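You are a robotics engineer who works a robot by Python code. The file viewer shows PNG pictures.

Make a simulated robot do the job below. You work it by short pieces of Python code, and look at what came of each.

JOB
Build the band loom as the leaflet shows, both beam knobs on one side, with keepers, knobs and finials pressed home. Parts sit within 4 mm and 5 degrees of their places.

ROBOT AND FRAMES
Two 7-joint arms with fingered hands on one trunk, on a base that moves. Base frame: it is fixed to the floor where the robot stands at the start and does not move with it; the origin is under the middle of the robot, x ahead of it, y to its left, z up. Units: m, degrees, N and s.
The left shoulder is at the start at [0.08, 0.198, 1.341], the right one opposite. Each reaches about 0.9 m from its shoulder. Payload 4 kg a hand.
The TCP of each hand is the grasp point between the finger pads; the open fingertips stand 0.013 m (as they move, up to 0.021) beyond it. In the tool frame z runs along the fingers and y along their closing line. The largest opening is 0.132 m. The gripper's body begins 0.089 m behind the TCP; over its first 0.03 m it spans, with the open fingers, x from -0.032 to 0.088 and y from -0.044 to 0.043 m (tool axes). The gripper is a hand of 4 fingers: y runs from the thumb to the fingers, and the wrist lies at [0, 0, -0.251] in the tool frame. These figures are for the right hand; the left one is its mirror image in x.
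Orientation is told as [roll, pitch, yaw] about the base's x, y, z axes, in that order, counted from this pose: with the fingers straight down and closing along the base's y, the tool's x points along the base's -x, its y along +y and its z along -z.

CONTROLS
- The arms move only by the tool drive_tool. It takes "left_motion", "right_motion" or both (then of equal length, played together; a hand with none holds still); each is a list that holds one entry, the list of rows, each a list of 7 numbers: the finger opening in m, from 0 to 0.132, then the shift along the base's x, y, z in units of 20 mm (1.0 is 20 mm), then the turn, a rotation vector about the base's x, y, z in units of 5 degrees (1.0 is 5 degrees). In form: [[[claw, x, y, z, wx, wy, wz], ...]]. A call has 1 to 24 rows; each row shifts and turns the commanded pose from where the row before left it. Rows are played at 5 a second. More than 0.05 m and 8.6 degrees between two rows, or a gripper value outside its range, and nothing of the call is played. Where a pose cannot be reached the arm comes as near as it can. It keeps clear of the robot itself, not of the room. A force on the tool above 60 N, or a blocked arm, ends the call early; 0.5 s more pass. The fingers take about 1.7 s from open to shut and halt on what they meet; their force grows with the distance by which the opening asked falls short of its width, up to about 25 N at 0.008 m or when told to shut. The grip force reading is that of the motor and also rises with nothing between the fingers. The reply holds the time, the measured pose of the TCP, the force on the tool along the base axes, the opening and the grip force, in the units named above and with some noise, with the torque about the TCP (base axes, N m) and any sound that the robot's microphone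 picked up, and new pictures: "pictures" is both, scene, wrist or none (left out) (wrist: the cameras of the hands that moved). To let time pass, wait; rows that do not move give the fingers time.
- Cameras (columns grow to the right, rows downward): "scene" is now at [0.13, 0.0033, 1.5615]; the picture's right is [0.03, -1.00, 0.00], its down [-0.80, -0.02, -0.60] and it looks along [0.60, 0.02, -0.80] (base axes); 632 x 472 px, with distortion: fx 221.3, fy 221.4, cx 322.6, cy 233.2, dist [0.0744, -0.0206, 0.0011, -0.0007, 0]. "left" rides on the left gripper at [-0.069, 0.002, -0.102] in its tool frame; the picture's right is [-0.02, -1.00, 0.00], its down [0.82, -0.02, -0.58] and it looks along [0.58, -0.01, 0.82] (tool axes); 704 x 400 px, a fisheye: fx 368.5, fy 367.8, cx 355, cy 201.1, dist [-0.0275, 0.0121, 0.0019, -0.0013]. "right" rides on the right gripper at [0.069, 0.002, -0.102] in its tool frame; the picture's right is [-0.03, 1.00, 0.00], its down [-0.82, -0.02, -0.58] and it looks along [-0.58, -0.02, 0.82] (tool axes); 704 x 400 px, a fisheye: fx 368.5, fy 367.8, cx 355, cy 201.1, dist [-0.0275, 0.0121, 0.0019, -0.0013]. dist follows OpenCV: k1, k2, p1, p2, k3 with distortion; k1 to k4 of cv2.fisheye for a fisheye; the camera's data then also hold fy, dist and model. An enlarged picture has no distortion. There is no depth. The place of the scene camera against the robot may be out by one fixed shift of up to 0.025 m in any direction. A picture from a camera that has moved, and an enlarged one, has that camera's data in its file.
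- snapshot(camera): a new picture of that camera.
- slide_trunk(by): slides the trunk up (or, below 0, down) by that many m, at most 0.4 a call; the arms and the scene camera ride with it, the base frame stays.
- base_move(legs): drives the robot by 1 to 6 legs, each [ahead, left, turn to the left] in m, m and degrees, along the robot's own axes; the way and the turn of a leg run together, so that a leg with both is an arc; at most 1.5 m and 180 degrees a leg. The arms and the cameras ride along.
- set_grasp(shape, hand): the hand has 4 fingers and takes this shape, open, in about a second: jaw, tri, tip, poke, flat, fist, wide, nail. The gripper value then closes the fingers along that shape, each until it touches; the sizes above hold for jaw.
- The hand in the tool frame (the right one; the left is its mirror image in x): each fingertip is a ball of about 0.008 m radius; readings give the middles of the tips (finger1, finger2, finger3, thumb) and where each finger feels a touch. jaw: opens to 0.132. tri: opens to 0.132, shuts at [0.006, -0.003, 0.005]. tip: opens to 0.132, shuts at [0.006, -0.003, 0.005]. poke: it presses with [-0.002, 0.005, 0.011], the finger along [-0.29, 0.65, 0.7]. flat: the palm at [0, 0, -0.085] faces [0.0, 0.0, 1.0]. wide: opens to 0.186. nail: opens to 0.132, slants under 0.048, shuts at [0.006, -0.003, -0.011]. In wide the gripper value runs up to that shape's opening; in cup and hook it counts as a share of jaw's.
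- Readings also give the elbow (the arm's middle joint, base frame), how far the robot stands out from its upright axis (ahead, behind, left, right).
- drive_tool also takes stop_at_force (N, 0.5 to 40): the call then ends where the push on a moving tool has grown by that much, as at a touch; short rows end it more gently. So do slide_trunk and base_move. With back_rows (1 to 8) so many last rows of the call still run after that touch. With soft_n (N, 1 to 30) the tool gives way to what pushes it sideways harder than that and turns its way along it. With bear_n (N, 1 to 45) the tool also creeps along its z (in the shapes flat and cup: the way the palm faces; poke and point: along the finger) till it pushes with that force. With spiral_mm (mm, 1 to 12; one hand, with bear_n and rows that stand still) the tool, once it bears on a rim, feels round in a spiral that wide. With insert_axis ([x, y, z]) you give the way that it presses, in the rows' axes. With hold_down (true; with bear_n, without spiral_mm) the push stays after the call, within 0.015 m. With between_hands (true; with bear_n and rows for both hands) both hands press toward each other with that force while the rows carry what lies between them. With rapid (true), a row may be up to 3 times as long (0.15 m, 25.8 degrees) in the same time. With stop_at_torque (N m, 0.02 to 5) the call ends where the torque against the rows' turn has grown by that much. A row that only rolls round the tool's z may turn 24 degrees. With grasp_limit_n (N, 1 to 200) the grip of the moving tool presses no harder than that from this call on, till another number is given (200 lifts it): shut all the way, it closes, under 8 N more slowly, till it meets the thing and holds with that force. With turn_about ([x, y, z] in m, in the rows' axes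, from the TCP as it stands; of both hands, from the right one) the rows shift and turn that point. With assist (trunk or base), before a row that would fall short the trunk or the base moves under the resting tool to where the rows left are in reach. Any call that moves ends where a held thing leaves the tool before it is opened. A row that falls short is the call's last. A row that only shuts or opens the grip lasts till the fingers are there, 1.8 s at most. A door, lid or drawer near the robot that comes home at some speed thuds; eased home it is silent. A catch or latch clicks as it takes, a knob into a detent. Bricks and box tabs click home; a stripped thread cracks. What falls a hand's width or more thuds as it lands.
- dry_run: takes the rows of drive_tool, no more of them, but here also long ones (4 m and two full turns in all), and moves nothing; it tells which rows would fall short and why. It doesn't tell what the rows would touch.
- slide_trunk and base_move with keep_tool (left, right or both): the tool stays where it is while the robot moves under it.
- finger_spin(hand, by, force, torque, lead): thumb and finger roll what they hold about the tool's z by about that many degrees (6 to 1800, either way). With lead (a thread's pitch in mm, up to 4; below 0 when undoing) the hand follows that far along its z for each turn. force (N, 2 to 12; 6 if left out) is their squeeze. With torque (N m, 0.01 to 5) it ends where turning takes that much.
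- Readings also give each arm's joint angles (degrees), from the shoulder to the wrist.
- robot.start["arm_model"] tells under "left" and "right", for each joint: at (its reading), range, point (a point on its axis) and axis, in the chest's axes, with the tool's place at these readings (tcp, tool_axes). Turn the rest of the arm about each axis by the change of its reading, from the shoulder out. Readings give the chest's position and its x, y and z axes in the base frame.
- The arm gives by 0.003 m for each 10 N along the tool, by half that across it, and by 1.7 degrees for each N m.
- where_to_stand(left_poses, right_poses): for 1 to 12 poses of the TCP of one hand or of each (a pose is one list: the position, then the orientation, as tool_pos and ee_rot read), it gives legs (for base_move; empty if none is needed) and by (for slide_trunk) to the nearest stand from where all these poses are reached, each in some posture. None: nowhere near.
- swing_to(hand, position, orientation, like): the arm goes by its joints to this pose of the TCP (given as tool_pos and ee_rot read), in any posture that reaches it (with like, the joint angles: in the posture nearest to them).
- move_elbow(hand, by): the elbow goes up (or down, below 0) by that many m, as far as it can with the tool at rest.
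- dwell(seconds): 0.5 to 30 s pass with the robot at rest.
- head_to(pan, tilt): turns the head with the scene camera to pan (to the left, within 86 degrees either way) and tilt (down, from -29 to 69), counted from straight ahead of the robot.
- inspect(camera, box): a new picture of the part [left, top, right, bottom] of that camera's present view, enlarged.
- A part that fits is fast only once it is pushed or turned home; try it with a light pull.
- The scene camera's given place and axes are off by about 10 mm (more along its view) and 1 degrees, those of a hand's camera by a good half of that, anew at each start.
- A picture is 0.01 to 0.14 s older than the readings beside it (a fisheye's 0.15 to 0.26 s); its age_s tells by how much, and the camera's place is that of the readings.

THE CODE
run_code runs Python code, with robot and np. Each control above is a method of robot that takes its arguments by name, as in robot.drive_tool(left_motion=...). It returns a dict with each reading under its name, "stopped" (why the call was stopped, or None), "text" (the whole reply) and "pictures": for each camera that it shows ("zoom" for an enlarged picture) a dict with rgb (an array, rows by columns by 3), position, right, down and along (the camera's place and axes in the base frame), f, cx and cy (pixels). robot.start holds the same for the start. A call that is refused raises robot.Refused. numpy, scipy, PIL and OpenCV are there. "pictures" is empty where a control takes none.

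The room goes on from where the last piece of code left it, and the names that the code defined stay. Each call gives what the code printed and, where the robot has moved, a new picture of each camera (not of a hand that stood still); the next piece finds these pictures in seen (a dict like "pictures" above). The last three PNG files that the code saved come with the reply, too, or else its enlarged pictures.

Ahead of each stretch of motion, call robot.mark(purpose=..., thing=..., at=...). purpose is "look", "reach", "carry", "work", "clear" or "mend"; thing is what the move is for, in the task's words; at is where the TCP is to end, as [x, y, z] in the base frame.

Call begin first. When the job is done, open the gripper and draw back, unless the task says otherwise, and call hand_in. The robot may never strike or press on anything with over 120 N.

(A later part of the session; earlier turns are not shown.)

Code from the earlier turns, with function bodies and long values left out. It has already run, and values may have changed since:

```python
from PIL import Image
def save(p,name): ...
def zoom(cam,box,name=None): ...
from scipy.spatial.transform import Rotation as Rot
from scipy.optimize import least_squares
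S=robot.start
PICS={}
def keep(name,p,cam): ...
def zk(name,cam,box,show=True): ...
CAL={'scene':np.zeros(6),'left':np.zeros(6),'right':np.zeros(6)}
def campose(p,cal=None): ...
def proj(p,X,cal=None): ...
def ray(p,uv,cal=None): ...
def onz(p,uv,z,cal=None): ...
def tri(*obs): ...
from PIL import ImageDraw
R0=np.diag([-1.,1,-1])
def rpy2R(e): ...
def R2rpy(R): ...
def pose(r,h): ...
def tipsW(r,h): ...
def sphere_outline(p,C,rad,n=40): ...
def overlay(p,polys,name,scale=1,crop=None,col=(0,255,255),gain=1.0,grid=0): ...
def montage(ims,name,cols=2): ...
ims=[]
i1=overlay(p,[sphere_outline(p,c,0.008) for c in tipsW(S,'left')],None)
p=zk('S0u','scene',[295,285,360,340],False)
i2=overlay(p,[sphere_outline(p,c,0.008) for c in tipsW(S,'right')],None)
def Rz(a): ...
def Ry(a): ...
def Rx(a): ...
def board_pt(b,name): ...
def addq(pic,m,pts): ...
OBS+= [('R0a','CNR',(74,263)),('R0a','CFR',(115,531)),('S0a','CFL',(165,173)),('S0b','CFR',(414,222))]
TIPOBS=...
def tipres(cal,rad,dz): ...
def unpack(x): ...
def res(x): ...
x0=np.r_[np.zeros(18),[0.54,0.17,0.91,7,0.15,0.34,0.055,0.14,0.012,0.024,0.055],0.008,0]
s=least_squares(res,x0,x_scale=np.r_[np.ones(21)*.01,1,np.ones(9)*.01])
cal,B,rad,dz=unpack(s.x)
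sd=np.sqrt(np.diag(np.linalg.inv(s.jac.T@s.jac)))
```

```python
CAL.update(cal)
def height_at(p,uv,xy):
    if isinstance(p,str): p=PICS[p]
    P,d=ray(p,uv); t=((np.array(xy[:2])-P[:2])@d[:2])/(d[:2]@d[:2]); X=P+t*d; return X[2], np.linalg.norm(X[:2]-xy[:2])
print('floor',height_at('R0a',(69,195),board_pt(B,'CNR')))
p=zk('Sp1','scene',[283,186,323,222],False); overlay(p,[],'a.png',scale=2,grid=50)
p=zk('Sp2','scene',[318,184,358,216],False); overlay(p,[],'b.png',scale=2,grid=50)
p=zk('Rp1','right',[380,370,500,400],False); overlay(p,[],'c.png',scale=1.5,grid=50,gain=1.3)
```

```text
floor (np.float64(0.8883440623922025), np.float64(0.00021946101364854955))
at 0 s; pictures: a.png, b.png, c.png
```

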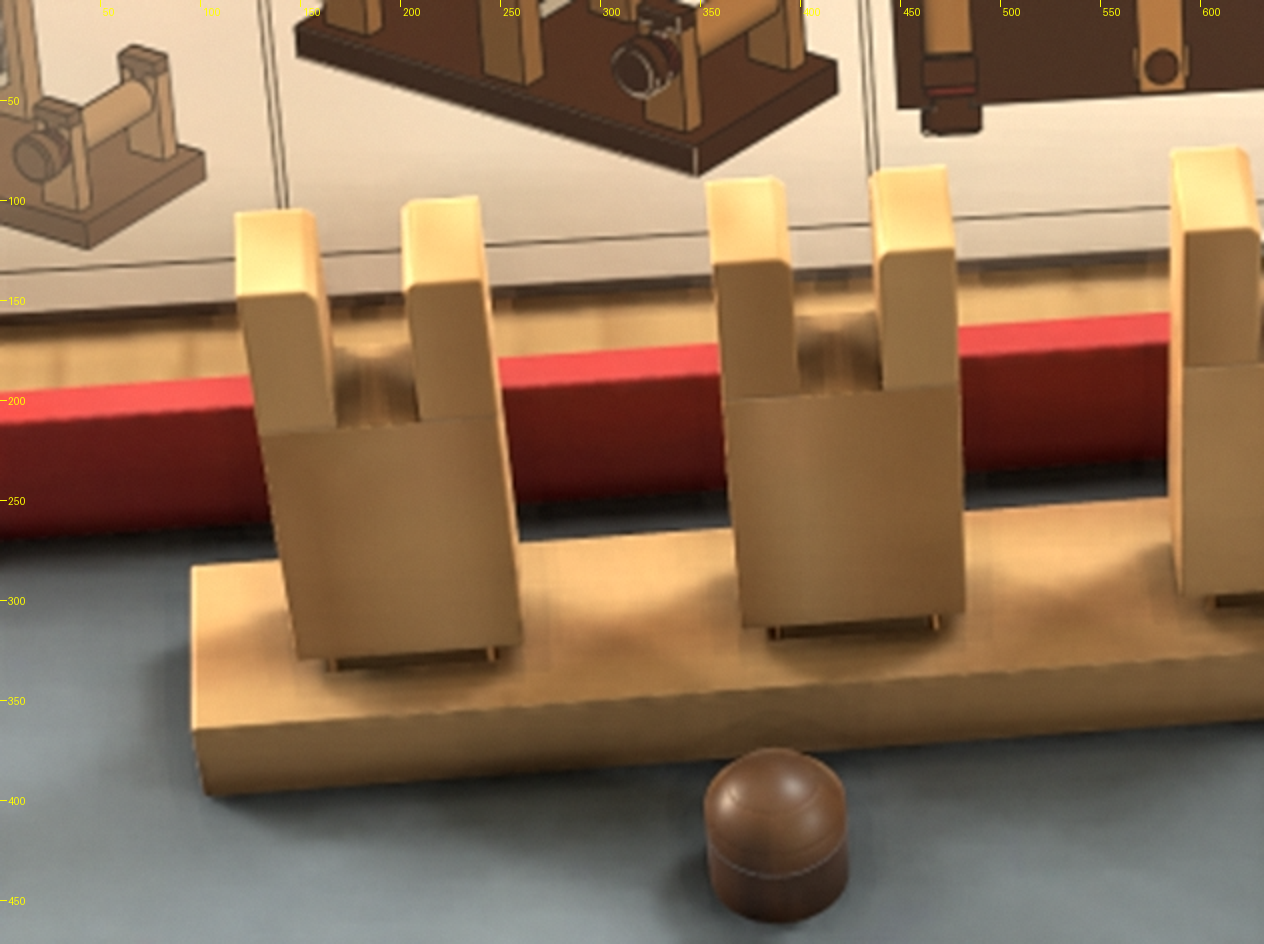

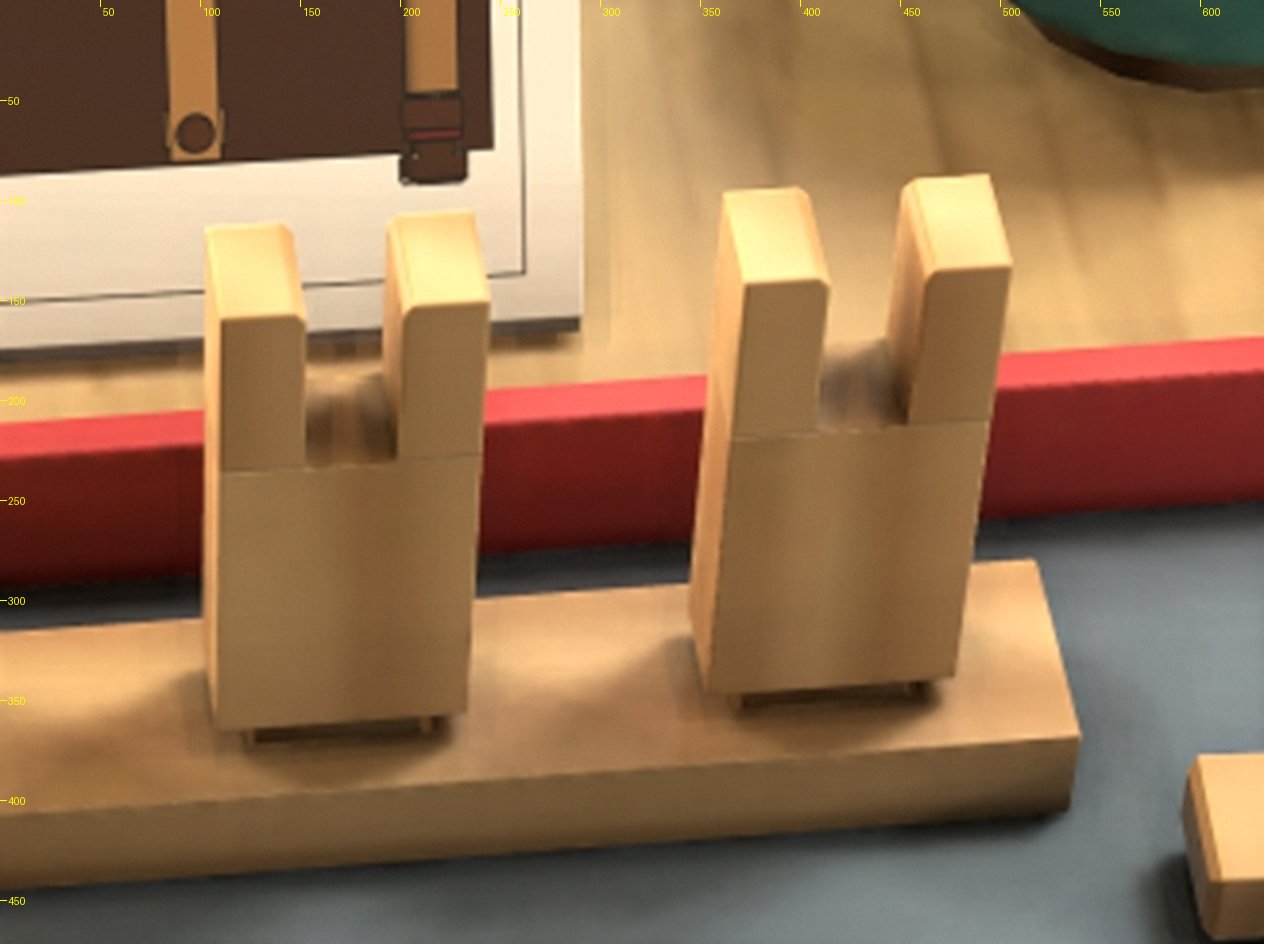

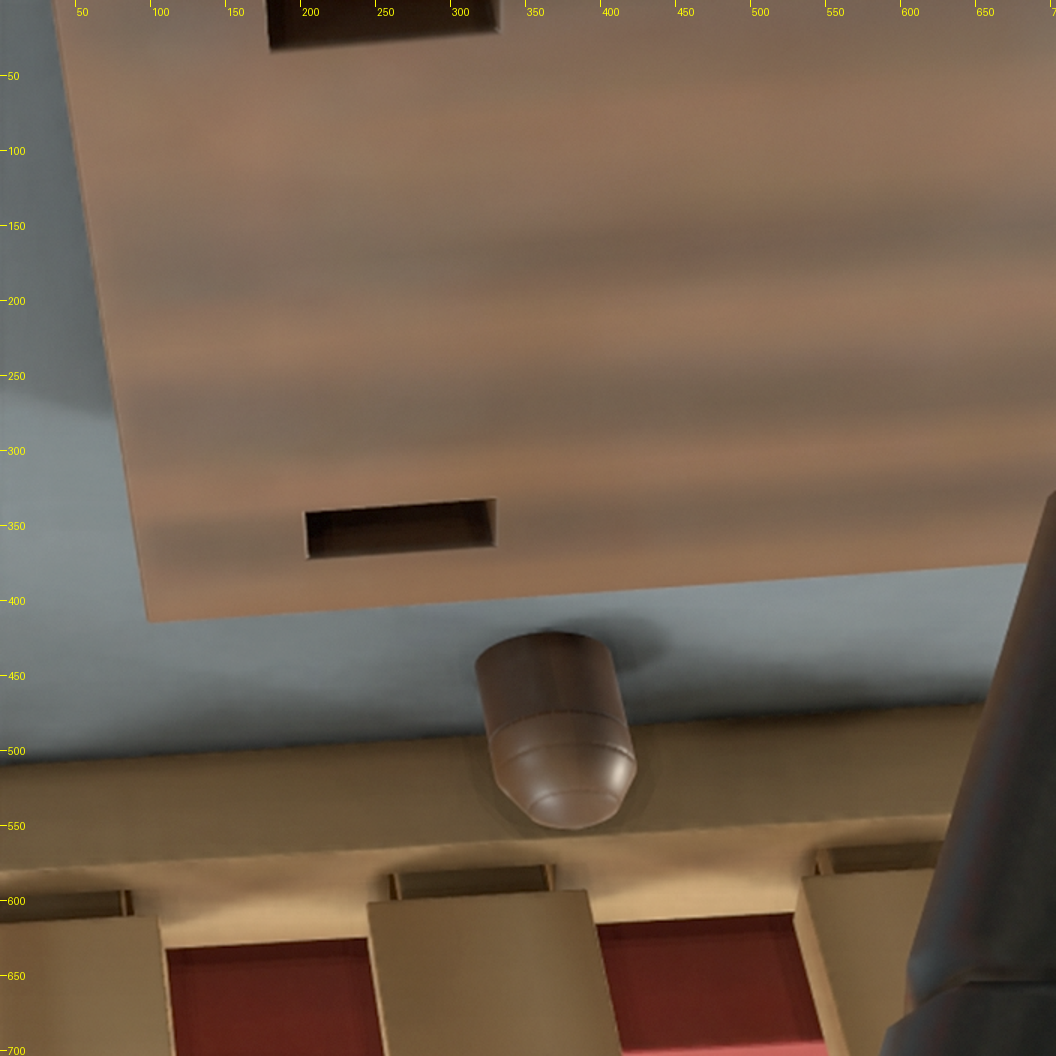

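```python
ZF=0.888
h=lambda u,s=2:((u[0]+.5)/s-.5,(u[1]+.5)/s-.5)
a,e=tri(('Sp1',h((742,628))),('Rp1',h((587,889),1.5))); b,e2=tri(('Sp1',h((964,612))),('Rp1',h((368,902),1.5))); print(a,e,b,e2,np.linalg.norm(a-b))
zs=(a[2]+b[2])/2
print('top',height_at('Sp1',h((714,264)),a),height_at('Sp1',h((956,246)),b),'slot',height_at('Sp1',h((728,402)),a),height_at('Sp1',h((960,382)),b))
zt=height_at('Sp1',h((714,264)),a)[0]
for pic,pts in [('Sp1',[(235,213),(479,196),(485,279),(240,297)]),('Sp1',[(706,181),(945,166),(956,246),(714,264)]),('Sp2',[(205,227),(473,211),(490,300),(222,319)]),('Sp2',[(723,191),(990,174),(1012,266),(745,282)])]:
    q=np.array([onz(pic,h(u),zt) for u in pts]); print(q.mean(0),np.linalg.norm(q-np.roll(q,-1,0),axis=1),np.degrees(np.arctan2(*((q[1]-q[0]+q[2]-q[3])[:2]*[1,-1]))))
print('slot',onz('Sp1',h((797,398)),0.962),onz('Sp1',h((883,391)),0.962))
c=onz('Sp1',h((206,796)),ZF); print('rack',c,height_at('Sp1',h((193,730)),c), onz('Sp2',h((1068,811)),ZF))
print('tenon',onz('Rp1',h((388,873),1.5),0.904),onz('Rp1',h((555,864),1.5),0.904))
print('finial',tri(('Sp1',h((777,921))),('Rp1',h((548,631),1.5))))
p=zk('Sb1','scene',[378,215,432,262],False); overlay(p,[],'a.png',scale=2,grid=50)
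p=zk('Su2','scene',[353,198,409,228],False); overlay(p,[],'b.png',scale=2,grid=50)
p=zk('Sh','scene',[412,205,462,256],False); overlay(p,[],'c.png',scale=2,grid=50)
```

```text
[0.7508 0.0862 0.9055] [np.float64(0.0), np.float64(0.0)] [0.7551 0.0511 0.9054] [np.float64(0.2), np.float64(0.2)] 0.035326751815094475
top (np.float64(0.9835491670388209), np.float64(0.00024134105081855426)) (np.float64(0.9837772535322515), np.float64(0.00021290145672198617)) slot (np.float64(0.9551690670993545), np.float64(0.00034642138675000943)) (np.float64(0.9558921056811539), np.float64(0.00024022565747830221))
[0.7534 0.1389 0.9835] [0.0361 0.0178 0.0358 0.0179] 7.207919528853396
[0.7618 0.0698 0.9835] [0.0357 0.0173 0.0358 0.0179] 6.957382570431183
[0.77   0.0004 0.9835] [0.036  0.0173 0.0356 0.0178] 6.685175426844925
[ 0.7785 -0.069   0.9835] [0.0362 0.018  0.0358 0.0178] 6.407944762293073
slot [0.745  0.0748 0.962 ] [0.7467 0.062  0.962 ]
rack [0.729  0.1707 0.888 ] (np.float64(0.9035511044289081), np.float64(0.00011041305454282551)) [ 0.7622 -0.1055  0.888 ]
tenon [0.7476 0.0538 0.904 ] [0.7449 0.0805 0.904 ]
finial (array([0.7078, 0.079 , 0.8849]), [np.float64(0.2), np.float64(0.2)])
at 0 s; pictures: a.png, b.png, c.png
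```

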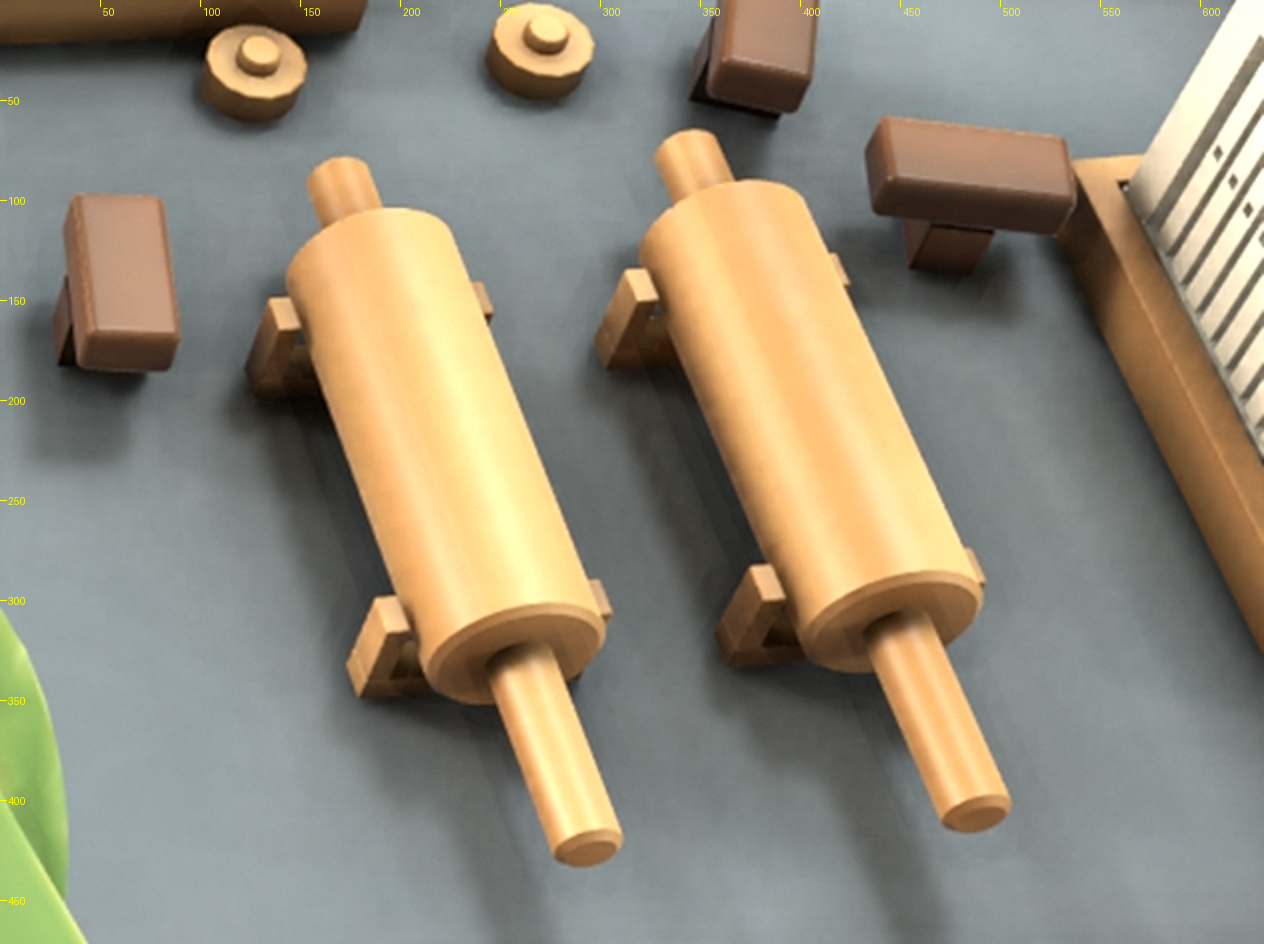

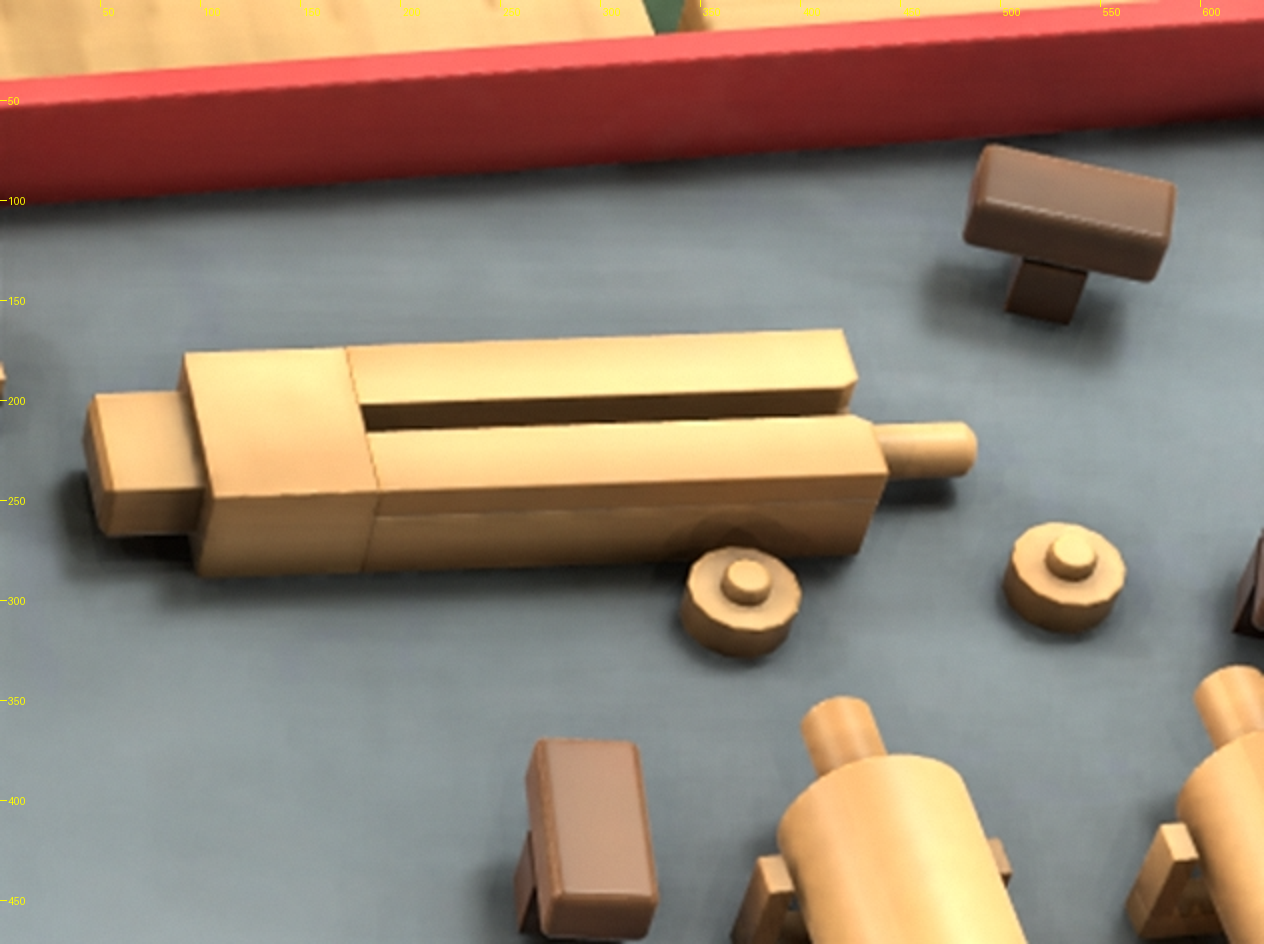

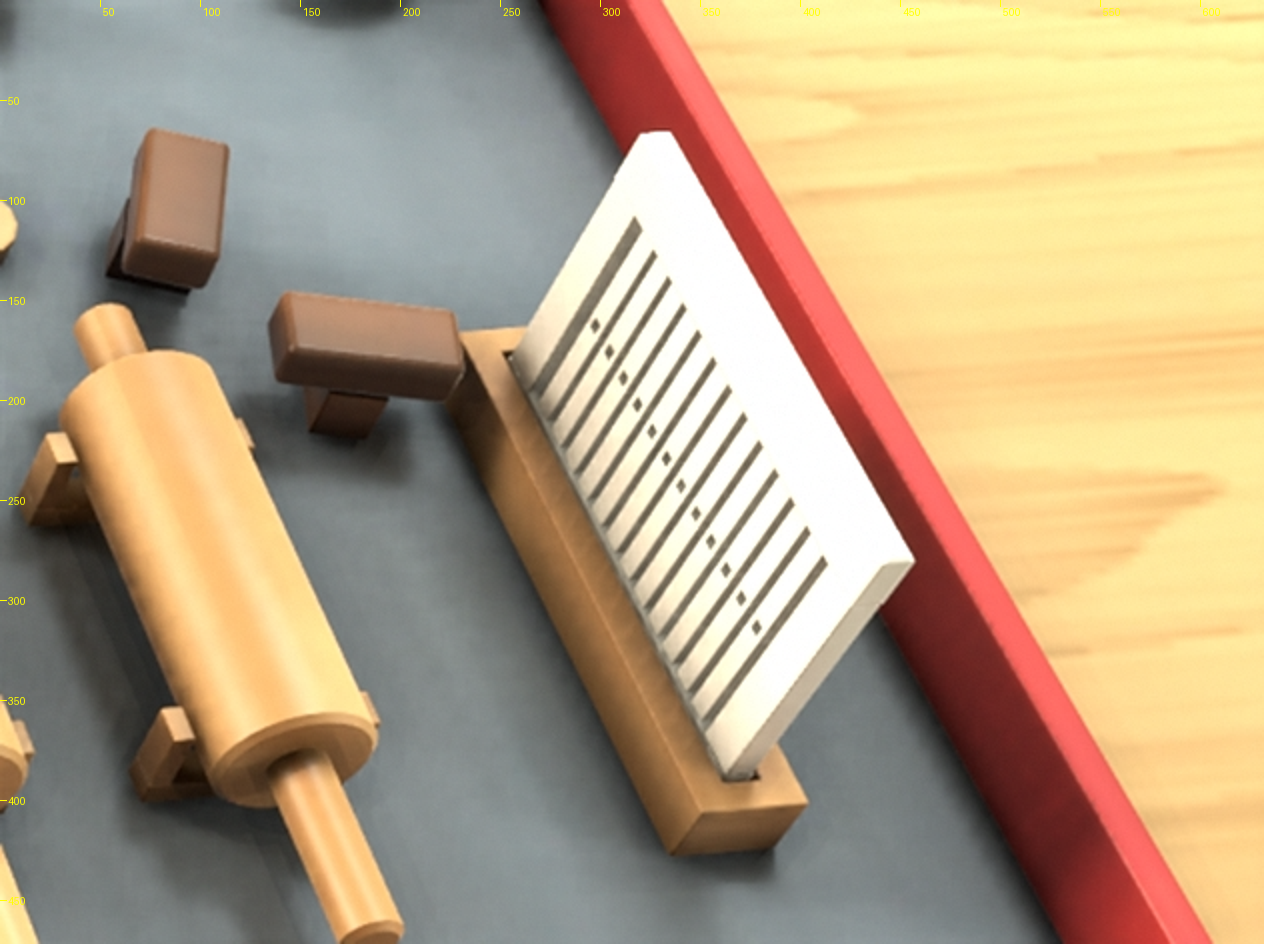

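```python
def O(pic,u,z,s=2): return onz(pic,h(u,s),z)
def H(pic,u,xy,s=2): return height_at(pic,h(u,s),xy)
def quad(pic,pts,z,s=2):
    q=np.array([O(pic,u,z,s) for u in pts]); d=q[1]-q[0]+q[2]-q[3]
    print('  centre',q.mean(0),'sides',np.linalg.norm(q-np.roll(q,-1,0),axis=1),'dir01',round(np.degrees(np.arctan2(d[1],d[0])),2)); return q
# upright right
a=O('Su2',(198,577),ZF); b=O('Su2',(858,552),ZF); print('upright',a,b,np.linalg.norm(a-b),H('Su2',(213,497),a),H('Su2',(889,473),b))
zt=H('Su2',(213,497),a)[0]; quad('Su2',[(185,353),(843,329),(889,473),(213,497)],zt)
print('groove start',O('Su2',(378,490),zt),O('Su2',(362,404),zt),O('Su2',(366,432),zt), 'groove depth',H('Su2',(374,517),O('Su2',(378,490),zt)))
quad('Su2',[(94,394),(180,391),(203,487),(113,491)],zt-0.005)
print('peg',O('Su2',(975,447),ZF+0.008),O('Su2',(930,423),ZF+0.011),O('Su2',(930,478),ZF+0.011))
# keeper
a=O('Su2',(1005,312),ZF); b=O('Su2',(1069,324),ZF); print('keeper',a,b,np.linalg.norm(a-b),H('Su2',(1024,260),a),H('Su2',(1088,272),b))
for zt in (0.915,0.918):
    print(zt); quad('Su2',[(986,143),(1177,183),(1172,235),(979,196)],zt)
    quad('Su2',[(537,738),(638,740),(659,895),(552,894)],zt)
    quad('Sh',[(148,127),(230,143),(220,254),(133,237)],zt)
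    quad('Sh',[(282,291),(456,309),(467,365),(289,346)],zt)
# heddle
a=O('Sh',(671,855),ZF); b=O('Sh',(773,848),ZF); print('stand',a,b,H('Sh',(703,811),a),H('Sh',(809,803),b))
zs=H('Sh',(703,811),a)[0]; a=O('Sh',(728,780),zs); b=O('Sh',(510,357),zs); print('heddle',a,b,np.linalg.norm(a-b),H('Sh',(886,563),a),H('Sh',(641,132),b))
zt=H('Sh',(886,563),a)[0]; quad('Sh',[(886,563),(641,132),(670,130),(914,560)],zt)
# beams
a=O('Sb1',(363,699),ZF); print('cradle',a,H('Sb1',(390,633),a))
for zc in (0.91,0.915,0.92):
    print(zc,[O('Sb1',u,zc) for u in [(587,848),(513,655),(420,665),(606,628),(288,278),(338,178),(975,813),(891,622),(685,150)]])
p=zk('Sl1','scene',[212,206,268,240],False); overlay(p,[],'a.png',scale=2,grid=50)
p=zk('Sl2','scene',[195,235,235,280],False); overlay(p,[],'b.png',scale=2,grid=50)
p=zk('Sk','scene',[405,188,440,210],False); i1=overlay(p,[],None,grid=50); p=zk('Sw','scene',[258,205,284,222],False); i2=overlay(p,[],None,grid=50); montage([i1,i2],'c.png')
```

```text
upright [ 0.7285 -0.1403  0.888 ] [ 0.7372 -0.2614  0.888 ] 0.12146792281312419 (np.float64(0.9094978251618476), np.float64(0.000464456022792871)) (np.float64(0.9094446050893943), np.float64(0.00020094230718317003))
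  centre [ 0.7505 -0.1996  0.9095] sides [0.1216 0.0356 0.1221 0.0353] dir01 -85.99
groove start [ 0.731  -0.1694  0.9095] [ 0.7519 -0.1689  0.9095] [ 0.745  -0.1688  0.9095] groove depth (np.float64(0.9024654638507701), np.float64(0.0005114753172171812))
  centre [ 0.7467 -0.1303  0.9045] sides [0.0158 0.0236 0.0163 0.0238] dir01 -85.71
peg [ 0.7562 -0.2841  0.896 ] [ 0.7592 -0.2756  0.899 ] [ 0.7456 -0.2732  0.899 ]
keeper [ 0.7986 -0.2996  0.888 ] [ 0.7957 -0.3112  0.888 ] 0.011924777109314584 (np.float64(0.9018268164756252), np.float64(0.00021134750161611943)) (np.float64(0.9017731399212844), np.float64(0.00034398315710807705))
0.915
  centre [ 0.8042 -0.3069  0.915 ] sides [0.0352 0.0142 0.0352 0.0146] dir01 -105.9
  centre [ 0.6529 -0.1966  0.915 ] sides [0.0172 0.0333 0.0178 0.0336] dir01 -89.87
  centre [ 0.721  -0.3345  0.915 ] sides [0.0174 0.0334 0.018  0.0335] dir01 -104.29
  centre [ 0.6831 -0.3659  0.915 ] sides [0.0358 0.0153 0.0362 0.0152] dir01 -96.85
0.918
  centre [ 0.8011 -0.3054  0.918 ] sides [0.035  0.0141 0.035  0.0146] dir01 -105.9
  centre [ 0.6505 -0.1956  0.918 ] sides [0.0171 0.0332 0.0177 0.0335] dir01 -89.87
  centre [ 0.7183 -0.333   0.918 ] sides [0.0173 0.0332 0.018  0.0333] dir01 -104.29
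  centre [ 0.6805 -0.3642  0.918 ] sides [0.0356 0.0153 0.036  0.0152] dir01 -96.85
stand [ 0.5704 -0.4062  0.888 ] [ 0.5725 -0.427   0.888 ] (np.float64(0.9036225364413536), np.float64(0.0002904544212898985)) (np.float64(0.9042136113598376), np.float64(5.326098427573211e-05))
heddle [ 0.578  -0.4131  0.9036] [ 0.6851 -0.3994  0.9036] 0.10802106511557477 (np.float64(0.9739852529911911), np.float64(0.0013078412440943926)) (np.float64(0.9733287766070824), np.float64(0.000946920727008242))
  centre [ 0.6323 -0.408   0.974 ] sides [0.1071 0.006  0.1069 0.0054] dir01 7.33
cradle [ 0.5724 -0.2348  0.888 ] (np.float64(0.9094954970869191), np.float64(0.000539356297082721))
0.91 [array([ 0.5279, -0.2608,  0.91  ]), array([ 0.568 , -0.2555,  0.91  ]), array([ 0.5656, -0.2384,  0.91  ]), array([ 0.5742, -0.2734,  0.91  ]), array([ 0.6538, -0.2287,  0.91  ]), array([ 0.6788, -0.2424,  0.91  ]), array([ 0.5364, -0.3304,  0.91  ]), array([ 0.5766, -0.3253,  0.91  ]), array([ 0.6874, -0.3116,  0.91  ])]
0.915 [array([ 0.5249, -0.2587,  0.915 ]), array([ 0.5647, -0.2535,  0.915 ]), array([ 0.5622, -0.2365,  0.915 ]), array([ 0.5709, -0.2713,  0.915 ]), array([ 0.6498, -0.2269,  0.915 ]), array([ 0.6747, -0.2405,  0.915 ]), array([ 0.5333, -0.3278,  0.915 ]), array([ 0.5732, -0.3228,  0.915 ]), array([ 0.6832, -0.3092,  0.915 ])]
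0.92 [array([ 0.5218, -0.2567,  0.92  ]), array([ 0.5614, -0.2515,  0.92  ]), array([ 0.5589, -0.2346,  0.92  ]), array([ 0.5675, -0.2691,  0.92  ]), array([ 0.6458, -0.2251,  0.92  ]), array([ 0.6705, -0.2386,  0.92  ]), array([ 0.5302, -0.3253,  0.92  ]), array([ 0.5698, -0.3203,  0.92  ]), array([ 0.6789, -0.3068,  0.92  ])]
at 0 s; pictures: a.png, b.png, c.png
```

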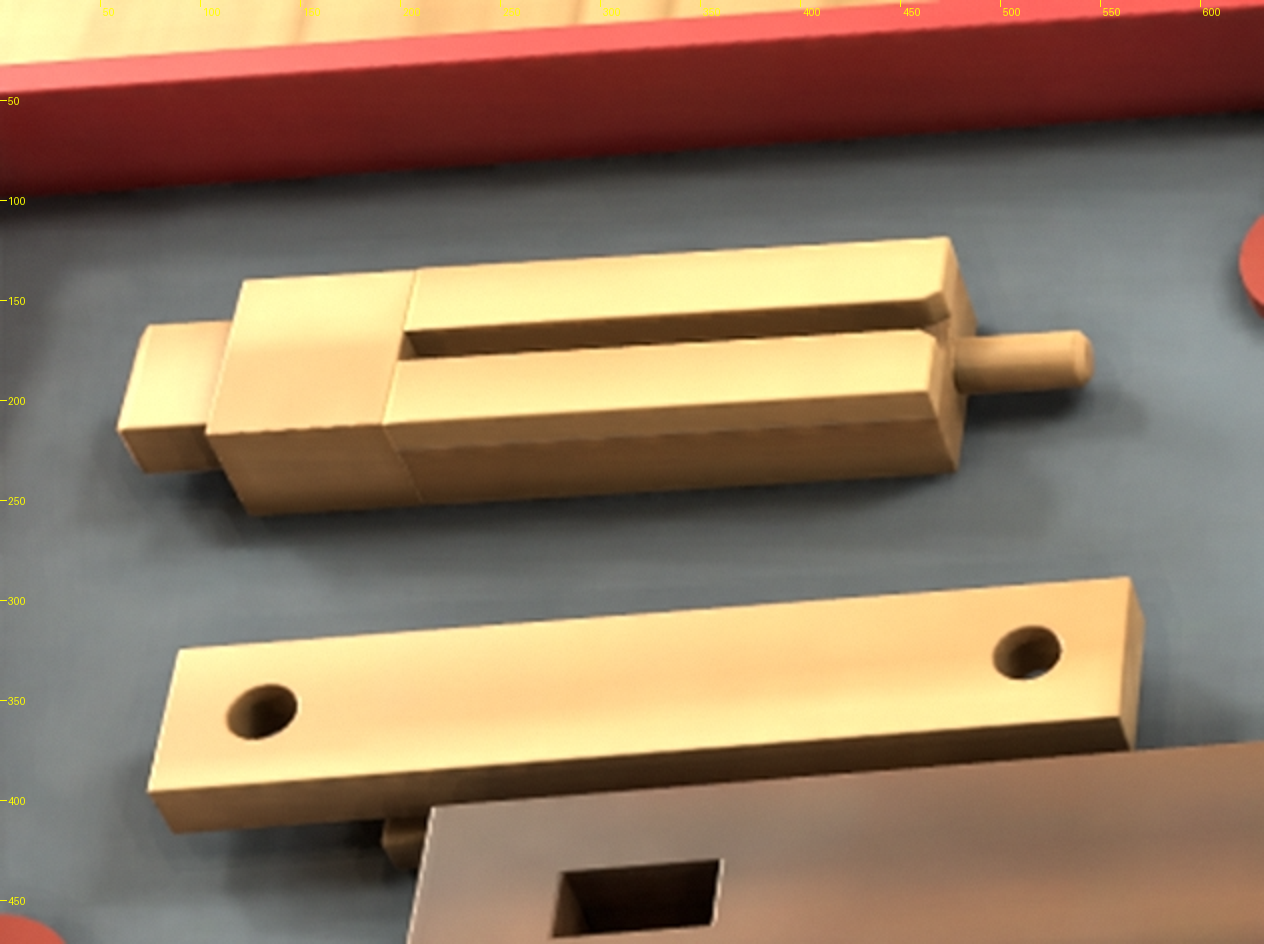

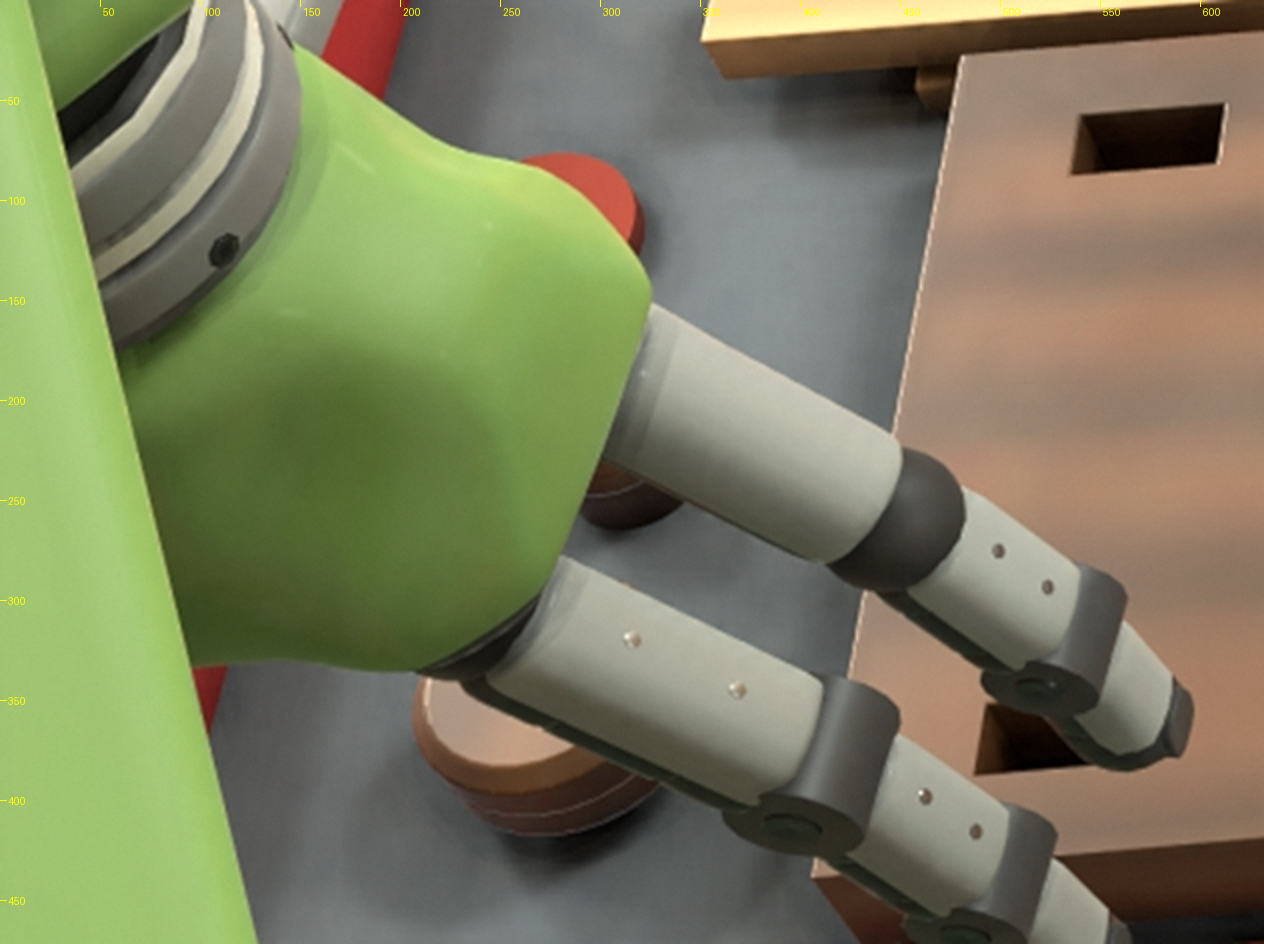

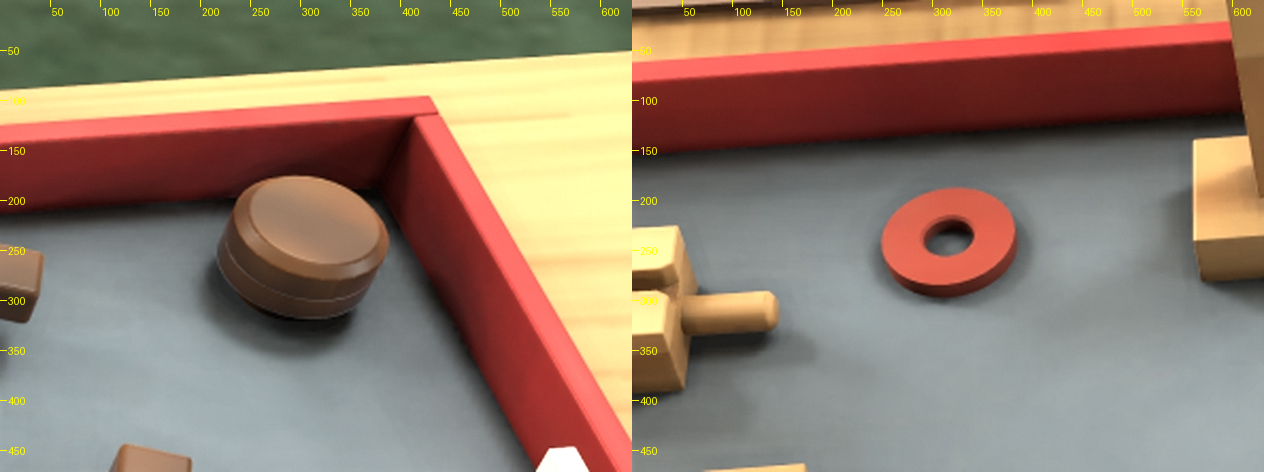

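```python
a=O('Sl1',(249,517),ZF); b=O('Sl1',(958,472),ZF); print('uprightL',a,b,np.linalg.norm(a-b),H('Sl1',(209,435),a),H('Sl1',(930,391),b))
zt=H('Sl1',(209,435),a)[0]; quad('Sl1',[(244,280),(948,237),(930,391),(209,435)],zt)
print('peg',O('Sl1',(1088,357),ZF+0.011),O('Sl1',(960,367),ZF+0.011))
for zt in (0.905,0.912,0.918):
    quad('Sl1',[(180,649),(1130,577),(1120,716),(148,792)],zt); a=O('Sl1',(262,712),zt); b=O('Sl1',(1027,652),zt); print(a,b,np.linalg.norm(a-b),H('Sl1',(174,834),O('Sl1',(148,792),zt)))
print('rest',O('Sl1',(394,866),ZF))
print('washer',O('Sw',(949-632,236),ZF+0.004,1),np.linalg.norm(O('Sw',(881-632,240),ZF+0.004,1)-O('Sw',(1017-632,232),ZF+0.004,1)),np.linalg.norm(O('Sw',(923-632,238),ZF+0.004,1)-O('Sw',(975-632,235),ZF+0.004,1)),H('Sw',(945-632,285),O('Sw',(945-632,297),ZF,1),1))
print('knobR',O('Sk',(310,221),ZF+0.022,1),O('Sk',(232,215),ZF+0.02,1),O('Sk',(388,240),ZF+0.02,1))
print('tray corner',O('Sk',(381,188),ZF,1),H('Sk',(416,115),O('Sk',(381,188),ZF,1),1))
print('knobL',O('L0b',(402,213),ZF+0.022,1),O('L0b',(323,205),ZF+0.019,1),O('L0b',(494,228),ZF+0.019,1),tri(('L0b',(410,313)),('Sl2',h((497,790)))))
print('finialL',O('Sl2',(628,528),ZF),'washerL',O('Sl2',(565,152),ZF+0.004),O('Sl2',(641,205),ZF+0.004))
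print('tray NL corner',O('L0b',(275,428),ZF,1),O('L0b',(105,0),ZF,1),H('L0b',(237,451),O('L0b',(275,428),ZF,1),1))
AM=S['arm_model']
def fk(hn,q,chest=None):
    m=AM[hn]; R=np.eye(3); t=np.zeros(3); pts=[]
    for i in range(7):
        ax=np.array(m['axis'][i]); ax=ax/np.linalg.norm(ax); p=np.array(m['point'][i]); pts.append(R@p+t)
        Ri=Rot.from_rotvec(ax*np.radians(q[i]-m['at'][i])).as_matrix(); t=R@(p-Ri@p)+t; R=R@Ri
    c=np.array(chest if chest is not None else S['chest position'])
    return R@np.array(m['tcp'])+t+c, R@np.array(m['tool_axes']).T, np.array(pts)+c
print(fk('left',AM['left']['at']))
```

```text
uprightL [0.6775 0.4161 0.888 ] [0.6902 0.2954 0.888 ] 0.12134608836769871 (np.float64(0.9095646563918101), np.float64(0.0007098189162238644)) (np.float64(0.909550641291357), np.float64(0.0003286877028174229))
  centre [0.7018 0.3573 0.9096] sides [0.1211 0.0357 0.121  0.0354] dir01 -84.05
peg [0.7077 0.2735 0.899 ] [0.7049 0.2954 0.899 ]
  centre [0.6301 0.3307 0.905 ] sides [0.1556 0.0294 0.1559 0.0295] dir01 -83.15
[0.6228 0.3924 0.905 ] [0.6378 0.2693 0.905 ] 0.1240118166196784 (np.float64(0.893291862501386), np.float64(1.6799623915970967e-05))
  centre [0.6249 0.3274 0.912 ] sides [0.154  0.0291 0.1543 0.0292] dir01 -83.15
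[0.6176 0.3885 0.912 ] [0.6324 0.2667 0.912 ] 0.12272958720055904 (np.float64(0.9004129196615261), np.float64(1.662592295254098e-05))
  centre [0.6203 0.3246 0.918 ] sides [0.1527 0.0288 0.1529 0.0289] dir01 -83.15
[0.6131 0.3852 0.918 ] [0.6278 0.2645 0.918 ] 0.1216305334127425 (np.float64(0.9065166829416464), np.float64(1.647703641258199e-05))
rest [0.6042 0.3713 0.888 ]
washer [0.7395 0.2364 0.892 ] 0.03458721773874622 0.01322415532639867 (np.float64(0.8923230739519804), np.float64(0.0007855194058887115))
knobR [ 0.8248 -0.4015  0.91  ] [ 0.8287 -0.3824  0.908 ] [ 0.8202 -0.4217  0.908 ]
tray corner [ 0.8614 -0.4381  0.888 ] (np.float64(0.9146446687308876), np.float64(0.0004966816122153216))
knobL [0.4797 0.3925 0.91  ] [0.481  0.4119 0.907 ] [0.477  0.3715 0.907 ] (array([0.4583, 0.3947, 0.9069]), [np.float64(0.4), np.float64(0.4)])
finialL [0.517  0.3986 0.888 ] washerL [0.5909 0.4309 0.892 ] [0.5799 0.414  0.892 ]
tray NL corner [0.4221 0.4489 0.888 ] [0.5186 0.4592 0.888 ] (np.float64(0.9115859742323007), np.float64(0.0005772960321936077))
(array([0.4161, 0.3417, 0.99  ]), array([[-1.    ,  0.0008,  0.0024],
       [ 0.0008,  1.    ,  0.0023],
       [-0.0024,  0.0023, -1.    ]]), array([[ 0.0797,  0.1978,  1.4429],
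       [ 0.0798,  0.1979,  1.3428],
       [-0.0047,  0.1618,  1.2023],
       [ 0.1457,  0.226 ,  1.1499],
       [ 0.2412,  0.2668,  1.1568],
       [ 0.4155,  0.3411,  1.2413],
       [ 0.4157,  0.3413,  1.1713]]))
at 0 s; pictures: none, as the robot has not moved
```

```python
YAW=B[3]; Uu=Rz(YAW)@[1,0,0]; Vv=Rz(YAW)@[0,1,0]; Zz=np.array([0,0,1.])
def BP(u,v,w=0): return np.array(B[:3])+u*Uu+v*Vv+w*Zz
def _rod(ax,a):
    K=np.array([[0,-ax[2],ax[1]],[ax[2],0,-ax[0]],[-ax[1],ax[0],0]]); return np.eye(3)+np.sin(a)*K+(1-np.cos(a))*K@K
AX={k:np.array(m['axis'])/np.linalg.norm(m['axis'],axis=1)[:,None] for k,m in AM.items()}
def fkj(hn,q):
    m=AM[hn]; R=np.eye(3); t=np.zeros(3); pts=[]; axs=[]
    for i in range(7):
        ax=AX[hn][i]; p=np.array(m['point'][i]); pts.append(R@p+t); axs.append(R@ax)
        Ri=_rod(ax,np.radians(q[i]-m['at'][i])); t=R@(p-Ri@p)+t; R=R@Ri
    P=R@np.array(m['tcp'])+t; pts=np.array(pts); axs=np.array(axs)
    return P,R@np.array(m['tool_axes']).T,pts,np.vstack([np.cross(axs,P-pts).T,axs.T])
def ik(hn,P,R,q0,chest=(0,0,1.3425),head=0,it=60):
    lim=np.array(AM[hn]['range']); q=np.array(q0,float); Rc=Rz(head); Pt=Rc.T@(np.array(P)-chest); Rt=Rc.T@R
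    for k in range(it):
        p,r,pts,J=fkj(hn,q); e=np.r_[Pt-p,0.25*Rot.from_matrix(Rt@r.T).as_rotvec()]
        if np.linalg.norm(e)<2e-4: break
        J=J.copy(); J[3:]*=0.25; w=np.ones(7)
        for _ in range(3):
            Jw=J*w; dq=np.degrees(w*(Jw.T@np.linalg.solve(Jw@Jw.T+2e-4*np.eye(6),e)))
            bad=((q<=lim[:,0]+1)&(dq<0))|((q>=lim[:,1]-1)&(dq>0))
            if not bad.any(): break
            w[bad]=0
        dq*=min(1,15/max(np.abs(dq).max(),1e-9)); q=np.clip(q+dq,lim[:,0]+1,lim[:,1]-1)
    return q,np.linalg.norm(e),pts@Rc.T+chest
def down(yaw): return Rz(yaw)@R0
def path_ik(hn,poses,q0,chest,head=0):
    q=np.array(q0,float); out=[]
    p,r,_,_=fkj(hn,q); p=Rz(head)@p+chest; r=Rz(head)@r
    for P,R in poses:
        rv=Rot.from_matrix(R@r.T).as_rotvec(); n=int(max(np.linalg.norm(P-p)/0.04,np.linalg.norm(rv)/0.15))+1; worst=0
        for k in range(1,n+1):
            q,e,pts=ik(hn,p+(P-p)*k/n,Rot.from_rotvec(rv*k/n).as_matrix()@r,q,chest,head); worst=max(worst,e)
        out.append((q.copy(),e,worst,pts)); p,r=np.array(P),R
    return out
T={'post1':(0.7534,0.1389,0.975),'post4':(0.7785,-0.069,0.975),'FL':BP(.0575,.14,.07),'NL':BP(-.0575,.14,.07),'FR':BP(.0575,-.14,.07),'NR':BP(-.0575,-.14,.07),
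 'k1':(0.804,-0.307,0.912),'k4':(0.683,-0.366,0.912),'knobR':(0.825,-0.40,0.905),'beam':(0.61,-0.31,0.92),'upL':(0.70,0.34,0.905),'wash':(0.74,0.236,0.9)}
for ch in [(0,0,1.3425),(0.12,0,1.3425),(0.15,0.06,1.3425),(0.15,0.06,1.42)]:
    print(ch)
    for hn in('left','right'):
        s=''
        for k,P in T.items():
            o=path_ik(hn,[(np.array(P),down(YAW))],AM[hn]['at'],np.array(ch))[0]; s+=f'{k}:{1000*o[1]:.0f} '
        print('  ',hn,s)
print('base front',[onz('scene0',(325,380),z) for z in (0.2,0.3)],'table edge',onz('scene0',(104,298),0.885),onz('scene0',(553,259),0.885))
p=zk('Sbase','scene',[130,260,520,472]); 
print(robot.where_to_stand(right_poses=[[0.804,-0.307,0.912,0,0,0],list(T['FL'])+[0,0,96]])['text'])
```

```text
(0, 0, 1.3425)
   left post1:31 post4:90 FL:0 NL:0 FR:0 NR:0 k1:206 k4:162 knobR:267 beam:88 upL:16 wash:34 
   right post1:95 post4:58 FL:68 NL:0 FR:0 NR:0 k1:84 k4:4 knobR:116 beam:0 upL:154 wash:136 
(0.12, 0, 1.3425)
   left post1:0 post4:1 FL:0 NL:0 FR:0 NR:32 k1:129 k4:94 knobR:188 beam:24 upL:0 wash:0 
   right post1:10 post4:0 FL:4 NL:0 FR:0 NR:0 k1:0 k4:0 knobR:29 beam:0 upL:90 wash:60 
(0.15, 0.06, 1.3425)
   left post1:0 post4:2 FL:0 NL:0 FR:8 NR:55 k1:145 k4:108 knobR:213 beam:48 upL:0 wash:0 
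   right post1:0 post4:0 FL:0 NL:0 FR:0 NR:0 k1:0 k4:0 knobR:25 beam:0 upL:42 wash:14 
(0.15, 0.06, 1.42)
   left post1:0 post4:19 FL:0 NL:0 FR:0 NR:21 k1:158 k4:135 knobR:225 beam:62 upL:0 wash:0 
   right post1:0 post4:0 FL:0 NL:0 FR:0 NR:0 k1:4 k4:0 knobR:48 beam:0 upL:62 wash:33 
base front [array([ 0.2237, -0.0029,  0.2   ]), array([ 0.2161, -0.0016,  0.3   ])] table edge [0.3831 0.6893 0.885 ] [ 0.5513 -0.785   0.885 ]
legs: [[0.15, 0.0, 0.0], [0.0, 0.0, 30.0]]
by: -0.1
at 0 s; pictures: scene, Sbase.png
```

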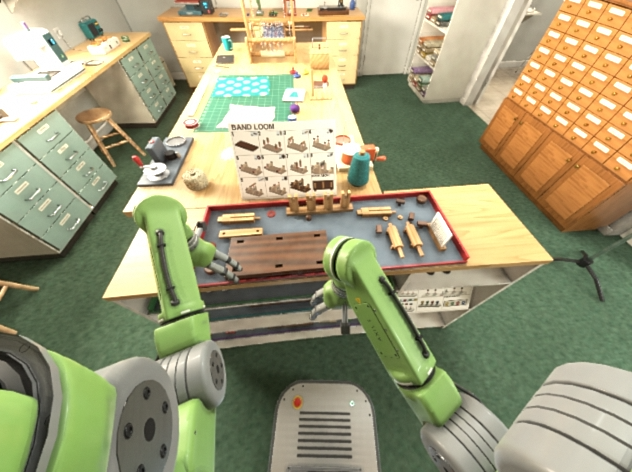

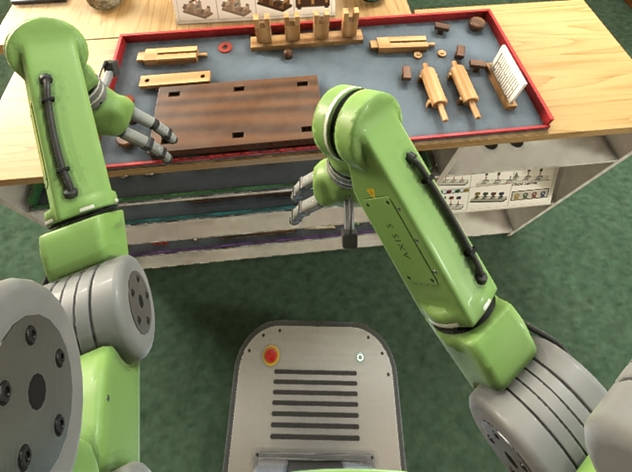

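```python
# planar reach: wrist point vs shoulder, with forearm pitch
m=AM['right']; pts=np.array(m['point'])
def planar(q2,q3,q4):
    q=np.array(m['at']); q[0]=0;q[1:4]=q2,q3,q4; _,_,p,J=fkj('right',q); a=J[3:,4]; return p[5][0]-p[1][0],p[5][2]-p[1][2],np.degrees(np.arctan2(a[2],a[0]))
G=np.array([planar(a,b,c)+(a,b,c) for a in np.arange(-66,100,5.) for b in np.arange(-26,96,5.) for c in np.arange(2,148,5.)])
for dz in (0.0,-0.05,-0.1,-0.15,-0.2,-0.25,-0.3):
    k=(abs(G[:,1]-dz)<0.01)&(G[:,2]<27)&(G[:,0]>0); print(dz,G[k,0].min().round(3),G[k,0].max().round(3))
a=onz('scene0',(241,199),0.885); b=onz('scene0',(336,194.5),0.885); print('leaflet foot',a,b)
for z in (1.1,1.13,1.16,1.19): c=onz('scene0',(230,123),z); d=onz('scene0',(334,120),z); print(z,c,d,np.linalg.norm(c-d),np.linalg.norm(a-b))
print('cone',onz('scene0',(358,186),0.885))
for hn in('left','right'):
    P,R=pose(S,hn); p=S['pictures'][hn]; print(hn,R.T@(p['position']-P),R.T@np.stack([p['right'],p['down'],p['along']],1))
for i in range(2):
    r=robot.snapshot(camera='right'); print(r['text'],r['pictures']['right']['position'],r['pictures']['right']['along'])
```

```text
0.0 0.473 0.646
-0.05 0.431 0.645
-0.1 0.249 0.639
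-0.15 0.074 0.628
-0.2 0.044 0.617
-0.25 0.001 0.598
-0.3 0.001 0.574
leaflet foot [0.8277 0.3826 0.885 ] [ 0.8678 -0.0368  0.885 ]
1.1 [1.0542 0.4157 1.1   ] [ 1.1003 -0.0206  1.1   ] 0.43868356979769246 0.4212901881922209
1.13 [0.996  0.3908 1.13  ] [ 1.0392 -0.0183  1.13  ] 0.41138020513492185 0.4212901881922209
1.16 [0.9378 0.3659 1.16  ] [ 0.9782 -0.0161  1.16  ] 0.384076840472151 0.4212901881922209
1.19 [0.8796 0.341  1.19  ] [ 0.9171 -0.0138  1.19  ] 0.3567734758093801 0.4212901881922209
cone [ 0.927 -0.141  0.885]
left [-0.0694  0.0035 -0.1033] [[-0.0256  0.8169  0.5763]
 [-0.9997 -0.0211 -0.0146]
 [ 0.0002 -0.5764  0.8172]]
right [ 0.0691  0.0035 -0.1023] [[-0.0261 -0.8143 -0.5798]
 [ 0.9997 -0.021  -0.0156]
 [ 0.0005 -0.58    0.8145]]
taken [ 0.2466 -0.0291  1.0894] [ 0.577  -0.0156 -0.8165]
taken [ 0.2466 -0.0291  1.0894] [ 0.577  -0.0156 -0.8165]
at 0 s; pictures: none, as the robot has not moved
```

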